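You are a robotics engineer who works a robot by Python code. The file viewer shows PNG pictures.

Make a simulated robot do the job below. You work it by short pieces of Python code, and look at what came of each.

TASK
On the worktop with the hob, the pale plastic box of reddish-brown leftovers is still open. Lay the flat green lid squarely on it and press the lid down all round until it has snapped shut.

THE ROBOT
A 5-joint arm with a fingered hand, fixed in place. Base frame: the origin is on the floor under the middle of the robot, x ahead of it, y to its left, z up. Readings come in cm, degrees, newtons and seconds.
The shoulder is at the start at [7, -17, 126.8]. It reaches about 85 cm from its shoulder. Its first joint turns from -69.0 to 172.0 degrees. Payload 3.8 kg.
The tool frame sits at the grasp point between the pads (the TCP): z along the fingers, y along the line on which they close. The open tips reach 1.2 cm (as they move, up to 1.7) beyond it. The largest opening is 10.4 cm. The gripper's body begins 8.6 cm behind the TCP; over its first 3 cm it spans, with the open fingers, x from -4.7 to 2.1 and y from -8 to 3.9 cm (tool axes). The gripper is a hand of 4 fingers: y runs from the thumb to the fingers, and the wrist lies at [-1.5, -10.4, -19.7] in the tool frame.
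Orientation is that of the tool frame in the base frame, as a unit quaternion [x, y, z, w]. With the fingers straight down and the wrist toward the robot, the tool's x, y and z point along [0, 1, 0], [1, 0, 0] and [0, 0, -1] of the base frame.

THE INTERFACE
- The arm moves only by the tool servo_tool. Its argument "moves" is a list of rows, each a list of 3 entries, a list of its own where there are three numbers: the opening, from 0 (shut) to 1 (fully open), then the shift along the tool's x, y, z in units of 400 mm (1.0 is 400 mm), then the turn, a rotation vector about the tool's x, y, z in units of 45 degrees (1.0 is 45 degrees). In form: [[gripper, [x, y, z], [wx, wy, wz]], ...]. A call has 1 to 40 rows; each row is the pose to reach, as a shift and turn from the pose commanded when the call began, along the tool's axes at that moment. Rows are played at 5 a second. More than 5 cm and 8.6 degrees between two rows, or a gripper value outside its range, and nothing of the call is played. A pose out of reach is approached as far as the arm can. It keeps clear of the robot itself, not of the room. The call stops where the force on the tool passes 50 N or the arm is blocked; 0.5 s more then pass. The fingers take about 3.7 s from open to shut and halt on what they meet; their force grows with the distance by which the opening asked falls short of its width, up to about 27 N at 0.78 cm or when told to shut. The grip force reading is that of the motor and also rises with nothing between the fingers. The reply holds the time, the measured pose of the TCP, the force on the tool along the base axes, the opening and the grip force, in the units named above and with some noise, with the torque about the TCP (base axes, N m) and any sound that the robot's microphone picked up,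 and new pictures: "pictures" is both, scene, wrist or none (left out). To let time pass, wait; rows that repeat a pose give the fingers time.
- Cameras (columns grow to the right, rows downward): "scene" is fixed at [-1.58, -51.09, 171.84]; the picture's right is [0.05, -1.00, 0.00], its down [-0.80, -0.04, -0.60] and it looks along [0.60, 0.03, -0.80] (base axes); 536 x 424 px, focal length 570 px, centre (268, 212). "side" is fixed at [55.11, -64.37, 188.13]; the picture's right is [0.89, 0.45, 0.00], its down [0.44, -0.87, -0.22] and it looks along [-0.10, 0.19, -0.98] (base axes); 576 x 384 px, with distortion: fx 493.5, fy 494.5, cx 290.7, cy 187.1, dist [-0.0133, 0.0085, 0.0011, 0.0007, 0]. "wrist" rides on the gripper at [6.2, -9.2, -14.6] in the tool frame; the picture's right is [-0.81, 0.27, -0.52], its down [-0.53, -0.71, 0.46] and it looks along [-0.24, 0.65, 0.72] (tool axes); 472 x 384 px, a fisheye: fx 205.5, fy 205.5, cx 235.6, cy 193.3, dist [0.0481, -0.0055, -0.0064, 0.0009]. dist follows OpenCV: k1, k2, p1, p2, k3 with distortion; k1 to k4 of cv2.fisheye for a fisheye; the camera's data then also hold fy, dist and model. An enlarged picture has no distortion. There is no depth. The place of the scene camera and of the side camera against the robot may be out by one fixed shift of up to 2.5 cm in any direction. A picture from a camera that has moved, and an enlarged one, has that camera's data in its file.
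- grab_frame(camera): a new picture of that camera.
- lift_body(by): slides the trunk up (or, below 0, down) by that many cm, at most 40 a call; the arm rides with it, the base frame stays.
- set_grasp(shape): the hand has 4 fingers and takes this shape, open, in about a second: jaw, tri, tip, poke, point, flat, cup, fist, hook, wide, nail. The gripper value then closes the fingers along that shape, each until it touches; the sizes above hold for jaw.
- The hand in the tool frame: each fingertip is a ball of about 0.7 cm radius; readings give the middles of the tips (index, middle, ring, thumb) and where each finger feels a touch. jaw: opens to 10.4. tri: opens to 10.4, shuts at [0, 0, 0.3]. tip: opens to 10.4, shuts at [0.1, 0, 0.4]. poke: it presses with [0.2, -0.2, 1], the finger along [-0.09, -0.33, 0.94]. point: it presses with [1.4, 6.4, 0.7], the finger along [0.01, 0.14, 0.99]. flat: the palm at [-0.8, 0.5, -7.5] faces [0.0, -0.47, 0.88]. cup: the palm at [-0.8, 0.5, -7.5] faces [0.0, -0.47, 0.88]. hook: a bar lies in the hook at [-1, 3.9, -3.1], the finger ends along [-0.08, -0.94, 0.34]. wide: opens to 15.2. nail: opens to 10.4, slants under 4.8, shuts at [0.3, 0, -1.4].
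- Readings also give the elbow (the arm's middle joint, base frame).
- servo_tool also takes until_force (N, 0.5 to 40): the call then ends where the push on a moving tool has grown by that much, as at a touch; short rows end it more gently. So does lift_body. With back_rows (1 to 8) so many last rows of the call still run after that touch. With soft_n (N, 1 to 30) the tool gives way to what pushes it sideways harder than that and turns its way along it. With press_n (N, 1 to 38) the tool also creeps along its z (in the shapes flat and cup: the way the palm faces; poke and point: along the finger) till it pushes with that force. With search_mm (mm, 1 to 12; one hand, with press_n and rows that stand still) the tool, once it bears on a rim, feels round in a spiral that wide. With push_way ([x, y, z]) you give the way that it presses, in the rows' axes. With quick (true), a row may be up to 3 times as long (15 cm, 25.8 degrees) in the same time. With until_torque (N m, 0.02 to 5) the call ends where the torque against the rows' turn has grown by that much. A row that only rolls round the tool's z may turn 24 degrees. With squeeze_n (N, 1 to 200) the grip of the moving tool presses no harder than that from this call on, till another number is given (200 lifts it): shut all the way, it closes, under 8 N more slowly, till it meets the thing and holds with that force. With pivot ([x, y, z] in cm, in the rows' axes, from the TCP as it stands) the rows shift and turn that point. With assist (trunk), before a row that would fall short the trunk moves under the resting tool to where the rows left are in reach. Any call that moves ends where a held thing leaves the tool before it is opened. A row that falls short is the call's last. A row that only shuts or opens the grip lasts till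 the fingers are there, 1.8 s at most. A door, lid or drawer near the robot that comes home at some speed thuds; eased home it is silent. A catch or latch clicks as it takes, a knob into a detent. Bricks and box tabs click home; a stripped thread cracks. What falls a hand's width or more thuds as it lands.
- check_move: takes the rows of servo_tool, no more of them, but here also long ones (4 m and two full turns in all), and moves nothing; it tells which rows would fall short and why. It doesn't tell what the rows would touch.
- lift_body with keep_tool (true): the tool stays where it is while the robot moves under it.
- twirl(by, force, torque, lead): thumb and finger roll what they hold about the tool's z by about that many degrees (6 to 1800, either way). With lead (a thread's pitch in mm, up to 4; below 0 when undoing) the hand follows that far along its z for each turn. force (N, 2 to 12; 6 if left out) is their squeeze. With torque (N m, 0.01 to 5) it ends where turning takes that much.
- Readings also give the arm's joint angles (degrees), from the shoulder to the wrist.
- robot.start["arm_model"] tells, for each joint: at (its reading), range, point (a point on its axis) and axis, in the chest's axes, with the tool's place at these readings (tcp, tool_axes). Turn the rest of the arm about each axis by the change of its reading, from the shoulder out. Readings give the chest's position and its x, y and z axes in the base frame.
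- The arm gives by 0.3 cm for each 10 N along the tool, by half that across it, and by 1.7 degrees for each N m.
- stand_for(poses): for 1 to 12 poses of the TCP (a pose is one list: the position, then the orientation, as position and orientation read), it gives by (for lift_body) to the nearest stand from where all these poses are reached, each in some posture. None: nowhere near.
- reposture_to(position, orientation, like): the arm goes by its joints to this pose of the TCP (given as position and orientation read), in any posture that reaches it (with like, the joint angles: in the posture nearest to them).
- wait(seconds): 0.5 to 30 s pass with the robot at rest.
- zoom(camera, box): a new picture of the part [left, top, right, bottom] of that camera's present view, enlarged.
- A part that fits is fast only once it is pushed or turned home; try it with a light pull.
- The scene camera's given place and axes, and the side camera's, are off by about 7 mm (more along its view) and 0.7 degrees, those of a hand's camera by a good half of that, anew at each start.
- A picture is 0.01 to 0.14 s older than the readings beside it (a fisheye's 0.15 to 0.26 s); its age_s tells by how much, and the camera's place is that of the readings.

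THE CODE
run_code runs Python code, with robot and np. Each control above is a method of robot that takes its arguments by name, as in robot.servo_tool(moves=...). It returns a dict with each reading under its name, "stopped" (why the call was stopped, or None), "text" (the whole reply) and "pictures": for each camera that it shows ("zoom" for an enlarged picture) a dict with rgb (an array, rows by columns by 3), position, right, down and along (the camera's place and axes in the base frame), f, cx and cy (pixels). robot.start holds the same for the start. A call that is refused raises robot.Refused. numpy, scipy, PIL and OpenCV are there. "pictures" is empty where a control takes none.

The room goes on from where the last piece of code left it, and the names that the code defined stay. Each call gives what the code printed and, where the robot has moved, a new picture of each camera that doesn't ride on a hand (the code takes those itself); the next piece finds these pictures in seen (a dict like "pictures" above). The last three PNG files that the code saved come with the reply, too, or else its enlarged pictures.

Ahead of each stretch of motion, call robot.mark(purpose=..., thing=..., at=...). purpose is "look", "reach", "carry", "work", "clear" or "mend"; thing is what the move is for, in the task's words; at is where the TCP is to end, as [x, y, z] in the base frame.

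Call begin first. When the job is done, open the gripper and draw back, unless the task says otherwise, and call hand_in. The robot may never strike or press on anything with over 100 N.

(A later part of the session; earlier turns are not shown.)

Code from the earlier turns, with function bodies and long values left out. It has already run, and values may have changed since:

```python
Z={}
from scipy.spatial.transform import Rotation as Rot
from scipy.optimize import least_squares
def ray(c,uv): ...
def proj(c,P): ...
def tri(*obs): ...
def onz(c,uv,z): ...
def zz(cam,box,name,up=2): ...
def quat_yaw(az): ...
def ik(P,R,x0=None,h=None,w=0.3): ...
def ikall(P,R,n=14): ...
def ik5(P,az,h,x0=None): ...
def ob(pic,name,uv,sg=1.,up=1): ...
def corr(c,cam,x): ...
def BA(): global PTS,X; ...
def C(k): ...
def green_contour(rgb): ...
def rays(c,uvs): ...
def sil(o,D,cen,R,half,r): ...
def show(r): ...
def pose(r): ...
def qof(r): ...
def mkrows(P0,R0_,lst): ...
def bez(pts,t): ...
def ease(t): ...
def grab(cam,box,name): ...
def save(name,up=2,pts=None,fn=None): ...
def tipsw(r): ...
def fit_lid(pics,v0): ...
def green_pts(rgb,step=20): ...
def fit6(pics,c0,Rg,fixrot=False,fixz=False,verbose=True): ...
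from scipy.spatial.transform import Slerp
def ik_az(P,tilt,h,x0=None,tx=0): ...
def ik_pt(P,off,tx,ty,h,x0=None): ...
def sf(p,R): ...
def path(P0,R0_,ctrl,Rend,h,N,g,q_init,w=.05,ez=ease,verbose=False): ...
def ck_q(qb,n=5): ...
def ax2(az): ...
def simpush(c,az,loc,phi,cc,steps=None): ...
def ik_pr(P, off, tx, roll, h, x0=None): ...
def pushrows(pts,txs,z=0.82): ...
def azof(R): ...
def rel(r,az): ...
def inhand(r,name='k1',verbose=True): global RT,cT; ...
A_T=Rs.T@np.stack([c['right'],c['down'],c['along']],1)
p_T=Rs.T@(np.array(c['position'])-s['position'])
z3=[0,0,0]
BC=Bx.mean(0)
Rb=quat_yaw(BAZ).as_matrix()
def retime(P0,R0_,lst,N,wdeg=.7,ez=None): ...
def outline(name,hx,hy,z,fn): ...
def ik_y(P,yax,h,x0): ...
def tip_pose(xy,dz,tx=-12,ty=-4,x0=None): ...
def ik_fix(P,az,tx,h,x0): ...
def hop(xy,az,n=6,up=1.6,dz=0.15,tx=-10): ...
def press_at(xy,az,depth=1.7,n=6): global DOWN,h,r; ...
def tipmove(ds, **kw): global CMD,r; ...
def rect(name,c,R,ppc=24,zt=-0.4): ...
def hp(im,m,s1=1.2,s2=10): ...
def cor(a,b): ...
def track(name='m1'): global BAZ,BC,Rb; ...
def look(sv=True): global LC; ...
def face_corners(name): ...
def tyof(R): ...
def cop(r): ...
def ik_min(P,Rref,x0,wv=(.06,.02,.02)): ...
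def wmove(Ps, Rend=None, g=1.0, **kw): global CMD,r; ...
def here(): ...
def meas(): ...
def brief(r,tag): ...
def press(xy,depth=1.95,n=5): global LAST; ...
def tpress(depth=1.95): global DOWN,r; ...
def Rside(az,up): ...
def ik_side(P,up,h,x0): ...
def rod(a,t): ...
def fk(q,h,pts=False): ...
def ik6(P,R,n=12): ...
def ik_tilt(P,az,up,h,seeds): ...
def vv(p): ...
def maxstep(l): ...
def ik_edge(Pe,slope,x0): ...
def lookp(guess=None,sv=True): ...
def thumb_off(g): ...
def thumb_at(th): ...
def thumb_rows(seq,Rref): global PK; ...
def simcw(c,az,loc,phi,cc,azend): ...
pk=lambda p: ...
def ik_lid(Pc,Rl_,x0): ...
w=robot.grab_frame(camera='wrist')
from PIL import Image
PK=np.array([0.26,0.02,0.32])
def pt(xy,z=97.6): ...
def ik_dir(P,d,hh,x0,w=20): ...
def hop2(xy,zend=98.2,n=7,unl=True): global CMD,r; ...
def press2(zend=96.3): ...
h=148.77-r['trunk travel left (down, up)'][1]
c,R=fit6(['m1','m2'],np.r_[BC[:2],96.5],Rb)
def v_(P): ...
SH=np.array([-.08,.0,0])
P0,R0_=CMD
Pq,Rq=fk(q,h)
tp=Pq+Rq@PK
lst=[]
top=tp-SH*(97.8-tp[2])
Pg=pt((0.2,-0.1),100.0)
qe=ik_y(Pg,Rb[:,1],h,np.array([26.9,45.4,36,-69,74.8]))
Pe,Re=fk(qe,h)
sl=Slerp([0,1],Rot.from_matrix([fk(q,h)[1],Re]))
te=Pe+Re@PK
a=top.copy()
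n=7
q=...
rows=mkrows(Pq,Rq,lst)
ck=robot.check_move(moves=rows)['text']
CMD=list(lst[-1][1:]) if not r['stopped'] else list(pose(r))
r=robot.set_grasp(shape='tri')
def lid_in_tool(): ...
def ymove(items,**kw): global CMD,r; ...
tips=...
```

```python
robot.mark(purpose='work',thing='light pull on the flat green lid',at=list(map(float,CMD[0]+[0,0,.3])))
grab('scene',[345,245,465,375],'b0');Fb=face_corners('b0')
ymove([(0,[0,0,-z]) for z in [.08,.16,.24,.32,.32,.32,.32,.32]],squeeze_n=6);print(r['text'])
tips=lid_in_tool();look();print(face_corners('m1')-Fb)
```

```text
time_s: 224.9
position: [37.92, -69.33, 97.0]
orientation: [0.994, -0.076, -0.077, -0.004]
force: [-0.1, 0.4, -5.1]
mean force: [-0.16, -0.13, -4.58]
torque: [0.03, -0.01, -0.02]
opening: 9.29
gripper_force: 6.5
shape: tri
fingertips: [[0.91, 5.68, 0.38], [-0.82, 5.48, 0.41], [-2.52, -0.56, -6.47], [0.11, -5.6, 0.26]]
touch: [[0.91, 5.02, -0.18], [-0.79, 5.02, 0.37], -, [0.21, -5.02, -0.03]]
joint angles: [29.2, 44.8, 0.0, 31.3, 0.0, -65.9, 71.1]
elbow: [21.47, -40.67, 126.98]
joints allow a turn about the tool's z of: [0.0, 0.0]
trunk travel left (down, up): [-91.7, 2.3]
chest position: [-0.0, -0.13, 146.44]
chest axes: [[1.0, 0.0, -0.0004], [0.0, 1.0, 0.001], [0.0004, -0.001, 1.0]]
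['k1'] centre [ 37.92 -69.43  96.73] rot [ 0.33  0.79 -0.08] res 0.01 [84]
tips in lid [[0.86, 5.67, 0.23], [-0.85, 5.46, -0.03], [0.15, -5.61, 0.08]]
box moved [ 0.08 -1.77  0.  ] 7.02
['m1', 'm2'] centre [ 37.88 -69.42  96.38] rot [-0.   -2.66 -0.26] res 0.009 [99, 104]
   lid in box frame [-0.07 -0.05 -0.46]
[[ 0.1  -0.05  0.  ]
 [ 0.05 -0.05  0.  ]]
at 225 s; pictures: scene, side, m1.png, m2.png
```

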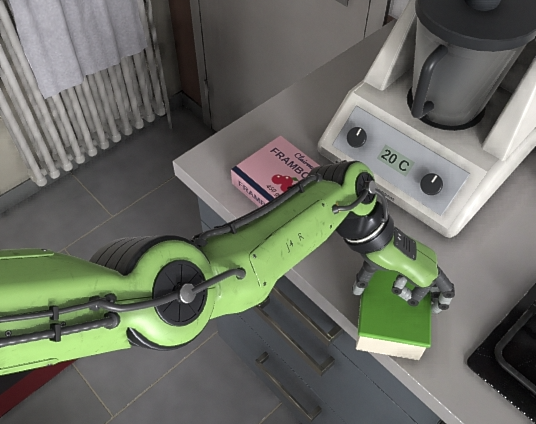

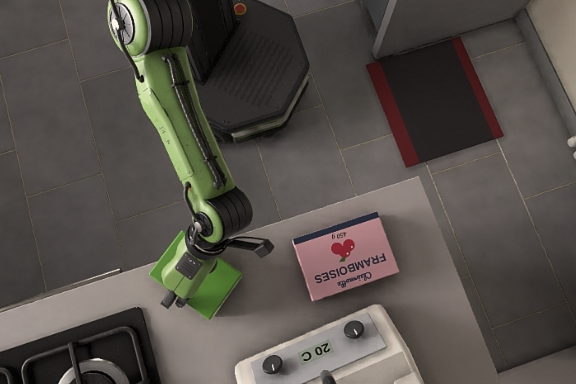

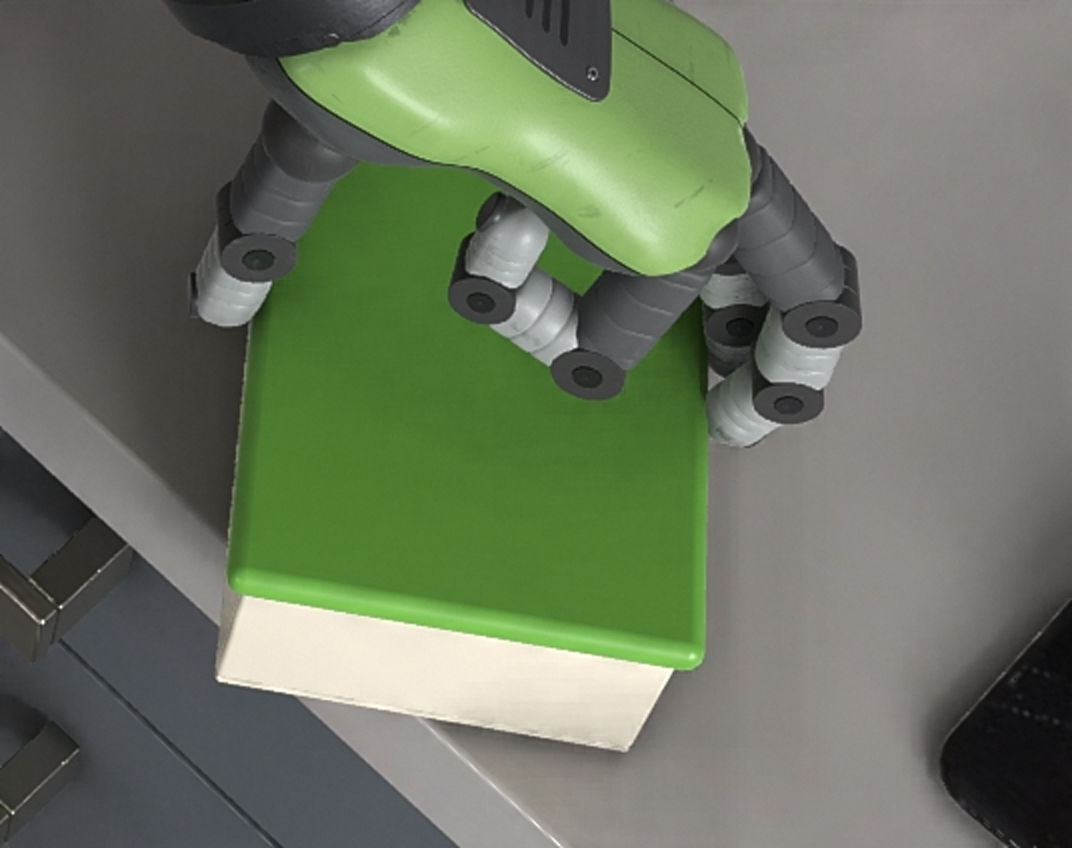

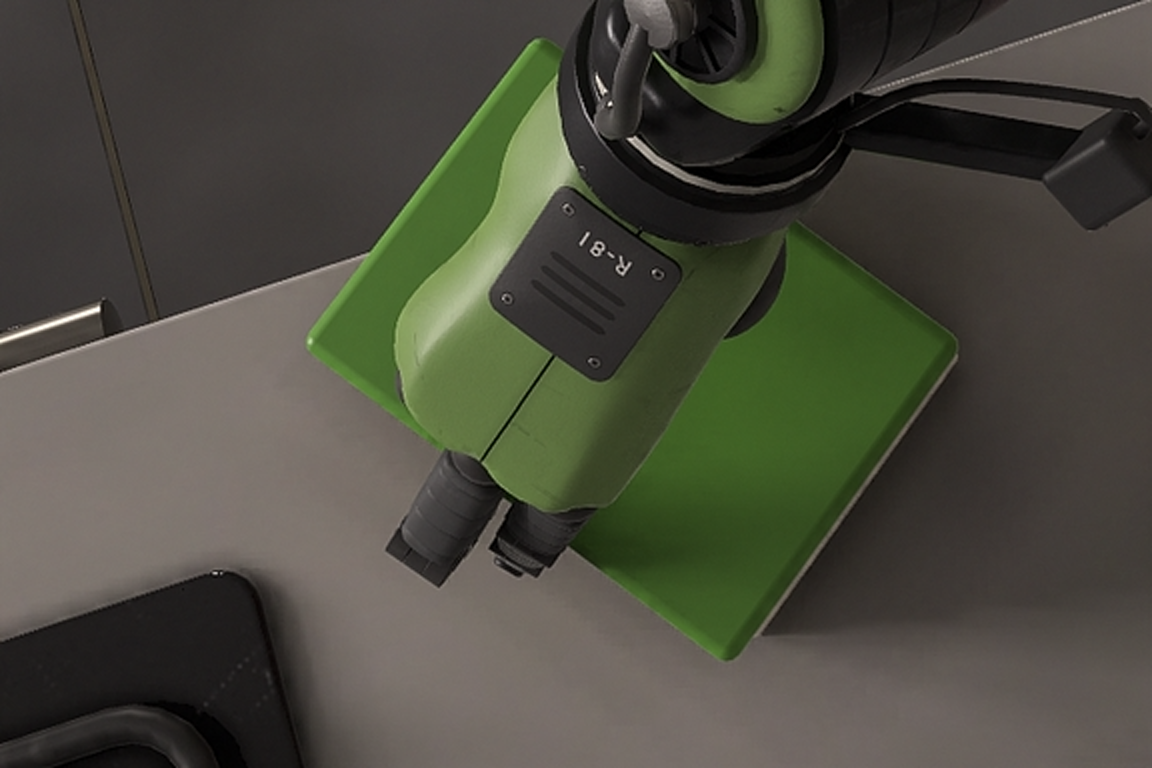

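```python
P0,R0_=CMD;q=ik_y(P0,R0_[:,1],h,qof(r)[0]);Pq,Rq=fk(q,h);lst=[]
for g,dy,dz in [(0,0,-.16),(0,0,-.32),(0,0,-.32),(1,0,-.32),(1,0,-.32),(1,0,-.32),(1,0,.2),(1,0,1.2),(1,0,2.6)]:
    q=ik_y(Pq+Rb@[0,dy,-dz],Rq[:,1],h,q);lst.append((g,*fk(q,h)))
Ps,Rs=fk(q,h);tp=Ps+Rs@PK;te=np.array([35.,-58.,112.])
for t in [.1,.22,.35,.5,.65,.78,.89,.96,1]:
    q=ik_min(bez([tp,tp+[0,0,6],te-[0,2,1],te],t),fk(q,h)[1],q);lst.append((1.0,*fk(q,h)))
print(q,tyof(fk(q,h)[1]),fk(q,h,True)[2])
rows=mkrows(Pq,Rq,lst);ck=robot.check_move(moves=rows)['text'];print(ck);assert ck.startswith('every')
robot.mark(purpose='clear',thing='closed box of leftovers',at=list(map(float,lst[-1][1])))
r=robot.servo_tool(moves=rows);CMD=list(lst[-1][1:]) if not r['stopped'] else list(pose(r));print(r['text'])
look();c,R=fit6(['m1','m2'],np.r_[BC[:2],96.5],Rb);print((c-BC)@Rb)
w=robot.grab_frame(camera='wrist');Image.fromarray(w['pictures']['wrist']['rgb']).resize((944,768)).save('w.png')
```

```text
[  19.93   48.32   78.45 -123.48   69.79] [ -3.37 -25.6    0.77] [[  6.94 -10.06 146.48]
 [  6.94 -16.97 146.48]
 [ 17.42 -42.33 126.27]
 [ 44.91 -48.74 130.17]
 [ 42.14 -51.64 126.42]]
would fall short: row 15, 16, 17, 18 (row 15: joint 4 at its end (1 is at the shoulder); short by 1.0 cm and 1.0 degrees; no clear posture reaches the last pose from here; with assist the robot looks for a place from which the rows are in reach)
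fingertips at the last pose, as now bent (base frame): [[34.1, -63.6, 112.0], [32.7, -62.9, 112.7], [35.8, -57.1, 119.2], [36.5, -52.5, 111.8]]
Traceback (most recent call last):
  File "code105", line 8, in <module>
    rows=mkrows(Pq,Rq,lst);ck=robot.check_move(moves=rows)['text'];print(ck);assert ck.startswith('every')
                                                                                    ~~~~~~~~~~~~~^^^^^^^^^
AssertionError
at 225 s; pictures: scene, side
```

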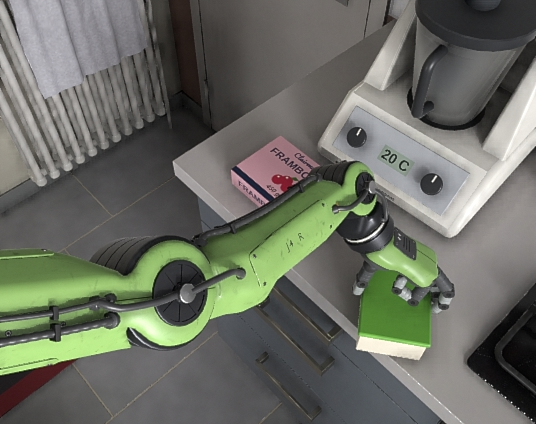

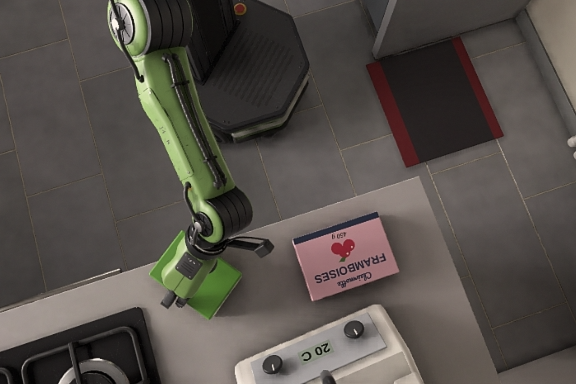

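```python
P0,R0_=CMD;q=ik_y(P0,R0_[:,1],h,qof(r)[0]);Pq,Rq=fk(q,h);lst=[]
for g,dy,dz in [(0,0,-.16),(0,0,-.32),(0,0,-.32),(1,0,-.32),(1,0,-.32),(1,0,-.32),(1,0,.2),(1,0,1.2),(1,0,2.6)]:
    q=ik_y(Pq+Rb@[0,dy,-dz],Rq[:,1],h,q);lst.append((g,*fk(q,h)))
qs=q.copy();Ps,Rs=fk(q,h);te=np.array([38.,-57.,112.])
for t in [.1,.22,.35,.5,.65,.78,.89,.96,1]:
    Pi=bez([Ps,Ps+[0,0,6],te-[0,2,1],te],t);w45=qs[3:]+(np.array([-95,qs[4]])-qs[3:])*t
    q=np.r_[least_squares(lambda a:fk(np.r_[a,w45],h)[0]-Pi,q[:3],xtol=1e-12).x,w45];lst.append((1.0,*fk(q,h)))
    P,R=fk(q,h);print(q.round(1),tyof(R),(np.array(r['fingertips'])@R.T+P)[:,2].min().round(1))
rows=mkrows(Pq,Rq,lst);ck=robot.check_move(moves=rows)['text'];print(ck);assert ck.startswith('every')
robot.mark(purpose='clear',thing='closed box of leftovers',at=list(map(float,lst[-1][1])))
r=robot.servo_tool(moves=rows);CMD=list(lst[-1][1:]) if not r['stopped'] else list(pose(r));print(r['text'])
look();c,R=fit6(['m1','m2'],np.r_[BC[:2],96.5],Rb);print((c-BC)@Rb)
w=robot.grab_frame(camera='wrist');Image.fromarray(w['pictures']['wrist']['rgb']).resize((944,768)).save('w.png')
```

```text
[ 40.2  46.8  23.8 -74.8  67.9] [  5.05 -12.1   -0.54] 100.6
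[ 49.2  47.8  14.8 -77.5  67.9] [ 10.3  -12.97  -1.17] 102.1
[ 57.5  49.    6.7 -80.4  67.9] [ 16.   -14.73  -2.08] 103.6
[ 65.6  50.1  -1.  -83.8  67.9] [ 22.11 -17.79  -3.51] 105.1
[ 71.7  50.9  -6.8 -87.1  67.9] [ 27.05 -21.71  -5.29] 106.3
[ 75.2  51.1 -10.1 -90.1  67.9] [ 29.96 -25.42  -6.93] 107.3
[ 76.8  50.9 -11.5 -92.5  67.9] [ 31.25 -28.4   -8.13] 107.9
[ 77.1  50.7 -11.5 -94.1  67.9] [ 31.5  -30.06  -8.7 ] 108.2
[ 77.1  50.5 -11.3 -95.   67.9] [ 31.44 -30.88  -8.94] 108.3
would fall short: row 13, 14, 15, 16, 17, 18 (row 13: joint 3 at its end (1 is at the shoulder); short by 0.8 cm and 2.0 degrees; no clear posture reaches the last pose from here; with assist the robot looks for a place from which the rows are in reach)
fingertips at the last pose, as now bent (base frame): [[35.2, -60.3, 108.3], [34.0, -59.4, 109.1], [36.6, -60.0, 118.0], [41.7, -53.7, 114.7]]
Traceback (most recent call last):
  File "code106", line 9, in <module>
    rows=mkrows(Pq,Rq,lst);ck=robot.check_move(moves=rows)['text'];print(ck);assert ck.startswith('every')
                                                                                    ~~~~~~~~~~~~~^^^^^^^^^
AssertionError
at 225 s; pictures: scene, side
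```

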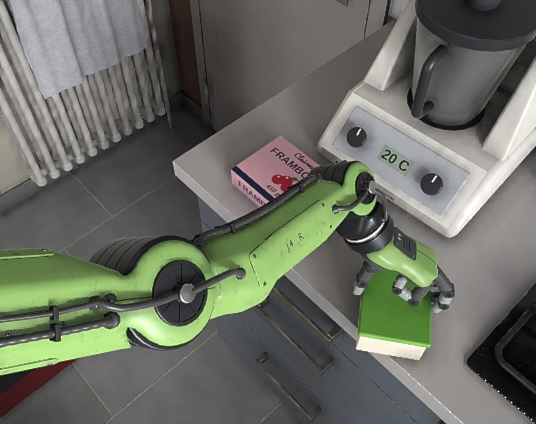

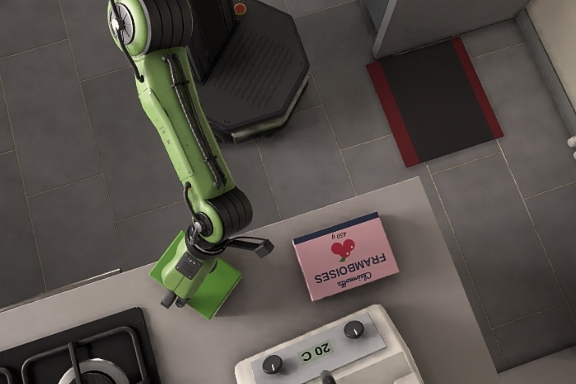

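```python
lst=lst[:9];qs=ik_y(lst[-1][1],lst[-1][2][:,1],h,qof(r)[0]);Ps,Rs=fk(qs,h)
te=np.array([38.,-58.,112.])
o=least_squares(lambda q:np.r_[5*(fk(q,h)[0]-te),.05*np.degrees(Rot.from_matrix(Rs.T@fk(q,h)[1]).as_rotvec()),.01*(q-qs)],qs,bounds=([-20,0,30,-100,0],[90,80,120,0,120]));qe=o.x;print(qs,qe,fk(qe,h)[0],tyof(fk(qe,h)[1]),azof(fk(qe,h)[1]))
for t in [.1,.22,.35,.5,.65,.78,.89,.96,1]:
    q=qs+(qe-qs)*t;P,R=fk(q,h);lst.append((1.0,P,R))
    print(P,tyof(R),(np.array(r['fingertips'])@R.T+P)[:,2].min().round(1),'cam',P+R@[6.2,-9.2,-14.6])
rows=mkrows(Pq,Rq,lst);ck=robot.check_move(moves=rows)['text'];print(ck);print(maxstep(rows))
```

```text
[ 30.01  46.02  34.96 -72.53  67.94] [  50.73   43.15   30.   -100.      0.  ] [ 39.35 -59.79 110.5 ] [ 40.52 -33.95 -12.99] -61.49916067130837
[ 37.93 -68.33 100.56] [  2.72 -16.23  -0.39] 99.7 cam [ 48.7  -60.66 113.27]
[ 38.1  -67.15 101.51] [  6.54 -20.95  -1.21] 100.2 cam [ 49.27 -59.55 113.91]
[ 38.3  -65.87 102.68] [ 11.27 -25.42  -2.55] 100.8 cam [ 49.78 -58.29 114.8 ]
[ 38.53 -64.38 104.2 ] [ 17.36 -29.63  -4.63] 101.7 cam [ 50.21 -56.8  116.13]
[ 38.76 -62.93 105.91] [ 23.95 -32.66  -7.13] 102.8 cam [ 50.49 -55.31 117.77]
[ 38.98 -61.72 107.53] [ 29.96 -34.2   -9.47] 103.9 cam [ 50.62 -54.07 119.45]
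[ 39.16 -60.73 108.98] [ 35.2  -34.58 -11.37] 104.9 cam [ 50.65 -53.08 121.05]
[ 39.28 -60.13 109.94] [ 38.58 -34.3  -12.45] 105.7 cam [ 50.64 -52.49 122.15]
[ 39.35 -59.79 110.5 ] [ 40.52 -33.95 -12.99] 106.1 cam [ 50.62 -52.17 122.8 ]
every row is in reach
fingertips at the last pose, as now bent (base frame): [[41.7, -62.8, 106.1], [40.6, -63.8, 106.9], [43.0, -62.5, 115.8], [37.4, -55.9, 114.0]]
Traceback (most recent call last):
  File "code107", line 7, in <module>
    rows=mkrows(Pq,Rq,lst);ck=robot.check_move(moves=rows)['text'];print(ck);print(maxstep(rows))
                                                                                   ~~~~~~~^^^^^^
  File "code74", line 16, in maxstep
    def maxstep(l):return max(np.degrees(Rot.from_matrix(a[2].T@b[2]).magnitude()) for a,b in zip(l,l[1:])),max(np.linalg.norm(a[1]-b[1]) for a,b in zip(l,l[1:]))
                          ~~~^^^^^^^^^^^^^^^^^^^^^^^^^^^^^^^^^^^^^^^^^^^^^^^^^^^^^^^^^^^^^^^^^^^^^^^^^^^^^^
  File "code74", line 16, in <genexpr>
    def maxstep(l):return max(np.degrees(Rot.from_matrix(a[2].T@b[2]).magnitude()) for a,b in zip(l,l[1:])),max(np.linalg.norm(a[1]-b[1]) for a,b in zip(l,l[1:]))
                                                         ^^^^^^
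AttributeError: 'list' object has no attribute 'T'
at 225 s; pictures: scene, side
```

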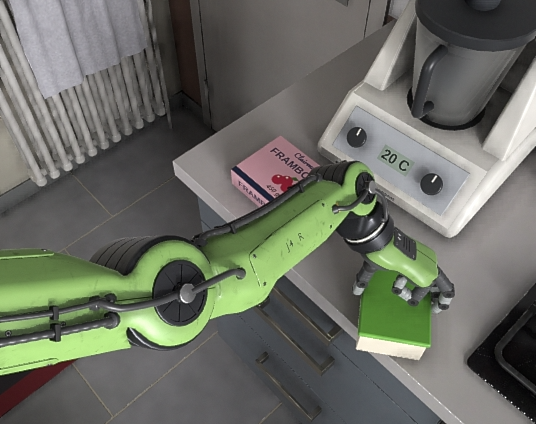

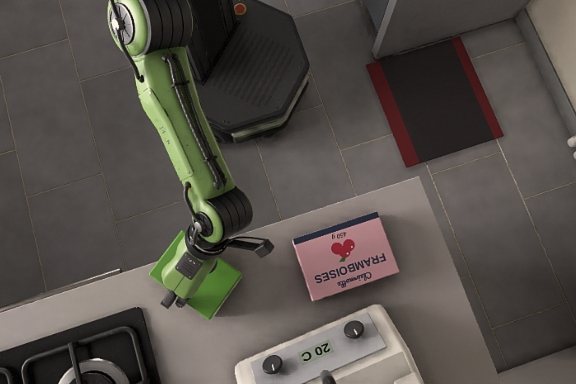

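```python
lst=lst[:9]
def f_(q):
    P,R=fk(q,h);return np.r_[(P-[38,-62,111.5])*[.3,.3,2],.12*np.degrees(Rot.from_matrix(Rs.T@R).as_rotvec()),.02*(q-qs)]
qe=least_squares(f_,qs,bounds=([-20,0,30,-108,0],[90,80,120,0,120])).x;print(qs,qe,fk(qe,h)[0],tyof(fk(qe,h)[1]),azof(fk(qe,h)[1]))
for t in [.12,.26,.41,.56,.7,.82,.92,.98,1]:
    q=qs+(qe-qs)*t;P,R=fk(q,h);lst.append((1.0,P,R))
    print(P,tyof(R),(np.array(r['fingertips'])@R.T+P)[:,2].min().round(1),'cam',P+R@[6.2,-9.2,-14.6])
rows=mkrows(Pq,Rq,lst);ck=robot.check_move(moves=rows)['text'];print(ck);print(maxstep(lst))
```

```text
[ 30.01  46.02  34.96 -72.53  67.94] [  25.55   48.41   68.11 -106.43   68.23] [ 39.81 -62.76 111.49] [ -2.68 -16.32   0.38] -100.29110903290464
[ 38.32 -68.81 101.26] [ -0.31 -12.44   0.03] 100.7 cam [ 48.83 -61.06 114.13]
[ 38.85 -68.14 102.89] [ -0.67 -13.07   0.08] 102.4 cam [ 49.55 -60.38 115.6 ]
[ 39.31 -67.3  104.66] [ -1.07 -13.73   0.13] 104.2 cam [ 50.2  -59.52 117.19]
[ 39.64 -66.32 106.42] [ -1.47 -14.4    0.19] 106.0 cam [ 50.72 -58.53 118.78]
[ 39.82 -65.29 108.05] [ -1.85 -15.01   0.24] 107.6 cam [ 51.09 -57.49 120.24]
[ 39.89 -64.33 109.44] [ -2.18 -15.54   0.3 ] 108.9 cam [ 51.3  -56.52 121.49]
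[ 39.87 -63.47 110.58] [ -2.46 -15.98   0.35] 110.1 cam [ 51.41 -55.66 122.5 ]
[ 39.83 -62.94 111.26] [ -2.63 -16.24   0.37] 110.7 cam [ 51.44 -55.13 123.11]
[ 39.81 -62.76 111.49] [ -2.68 -16.32   0.38] 110.9 cam [ 51.45 -54.94 123.31]
every row is in reach
fingertips at the last pose, as now bent (base frame): [[39.6, -68.5, 111.2], [38.0, -67.9, 111.5], [39.5, -61.8, 118.3], [40.9, -57.2, 110.9]]
(np.float64(1.5600389453135988), np.float64(2.0434383479611324))
at 225 s; pictures: scene, side
```

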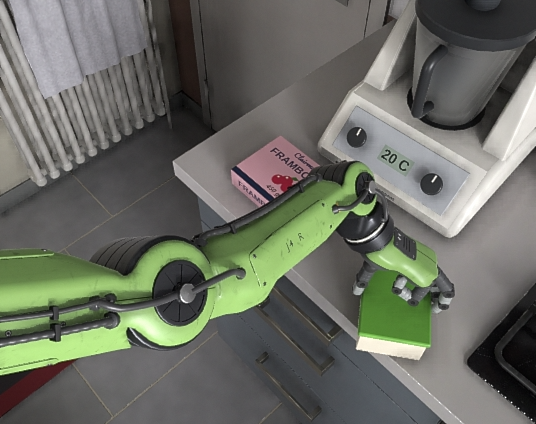

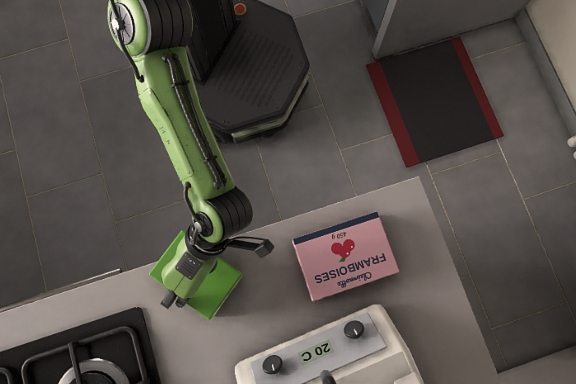

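```python
robot.mark(purpose='clear',thing='closed box of leftovers',at=list(map(float,lst[-1][1])))
r=robot.servo_tool(moves=rows);CMD=list(lst[-1][1:]) if not r['stopped'] else list(pose(r));print(r['text'])
look();c,R=fit6(['m1','m2'],np.r_[BC[:2],96.5],Rb);print((c-BC)@Rb)
w=robot.grab_frame(camera='wrist');Image.fromarray(w['pictures']['wrist']['rgb']).resize((944,768)).save('w.png')
```

```text
time_s: 230.6
position: [39.73, -62.56, 111.4]
orientation: [0.985, -0.092, -0.144, 0.013]
force: [-0.2, -0.1, -0.2]
torque: [-0.03, -0.01, -0.02]
opening: 9.78
gripper_force: 0.0
shape: tri
fingertips: [[0.94, 5.86, 0.17], [-0.83, 5.86, 0.36], [-2.52, -0.73, -5.52], [-0.02, -6.04, 0.1]]
joint angles: [25.0, 48.5, 0.0, 69.0, 0.0, -106.8, 68.5]
elbow: [19.37, -42.64, 127.44]
joints allow a turn about the tool's z of: [0.0, 0.0]
trunk travel left (down, up): [-91.7, 2.3]
chest position: [-0.04, -0.06, 146.32]
chest axes: [[1.0, 0.0, 0.0], [0.0, 1.0, 0.0003], [0.0, -0.0003, 1.0]]
box moved [ 0.05 -1.79 -0.  ] 7.02
['m1', 'm2'] centre [ 37.9  -69.39  96.59] rot [ 0.33 -0.01 -0.35] res 0.011 [199, 115]
   lid in box frame [-0.04 -0.04 -0.67]
['m1', 'm2'] centre [ 37.9  -69.39  96.59] rot [ 0.39 -0.03 -0.35] res 0.01 [199, 115]
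[-0.04 -0.04 -0.67]
at 233 s; pictures: scene, side, m1.png, m2.png, w.png
```

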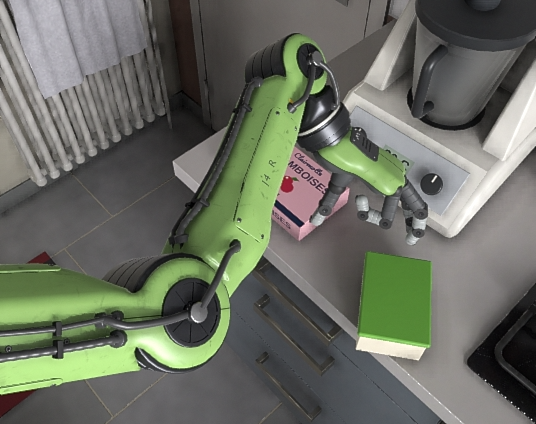

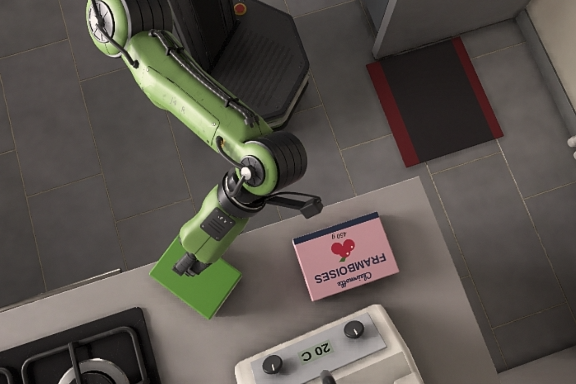

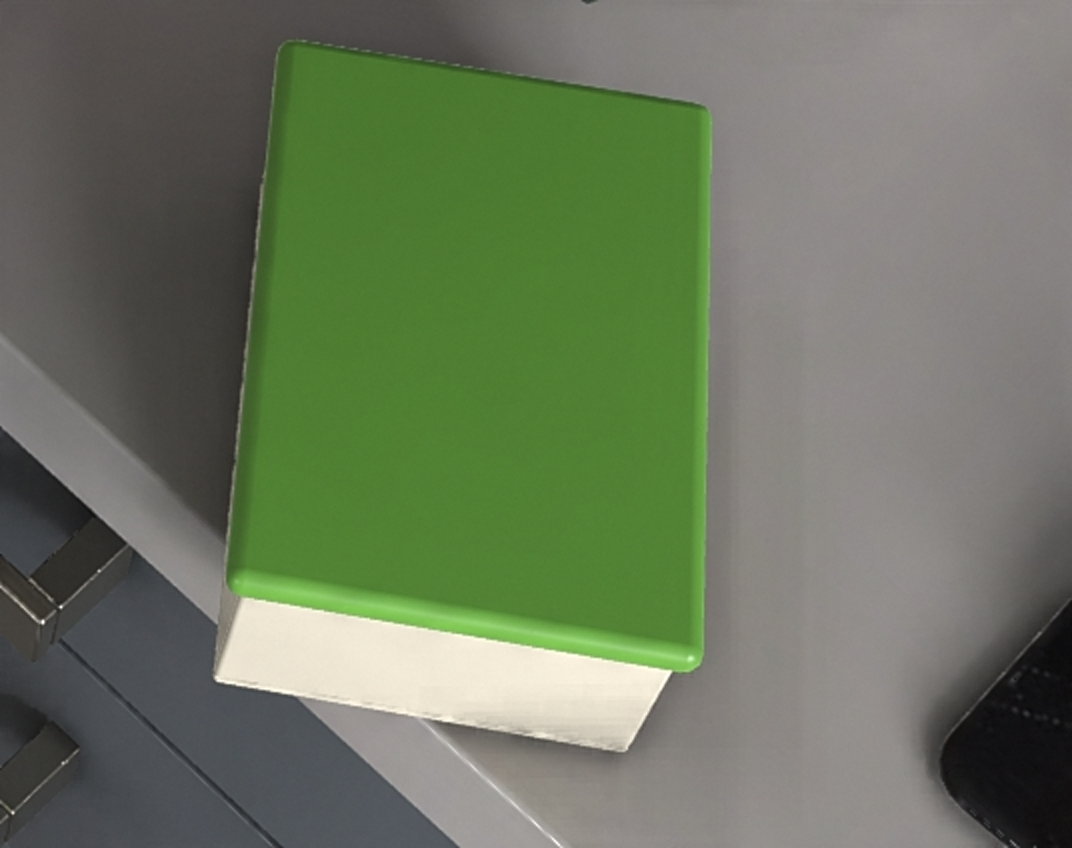

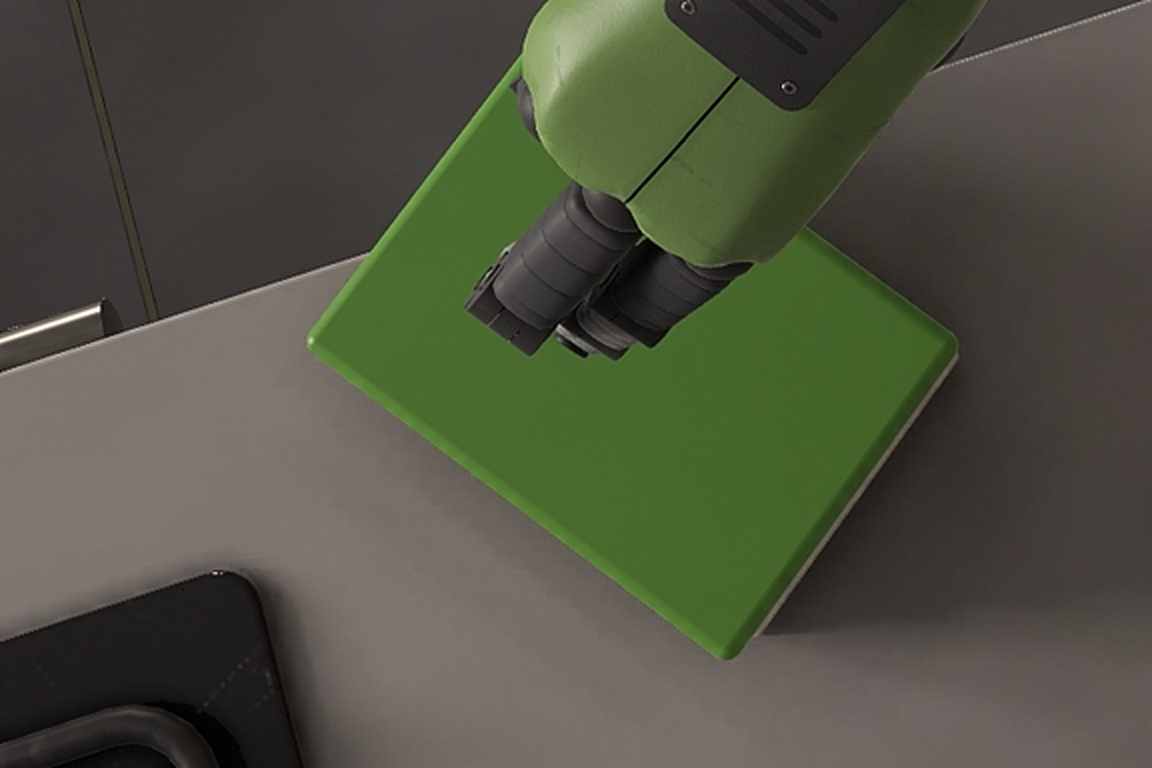

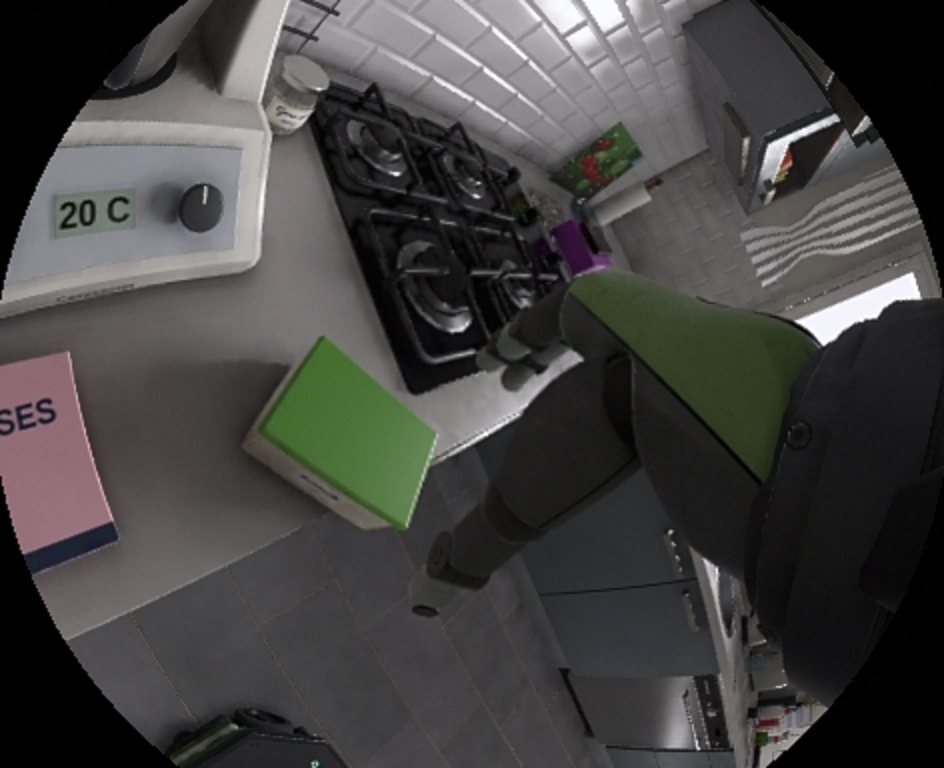

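Request:
hand_in()

```text
Handed in.
```

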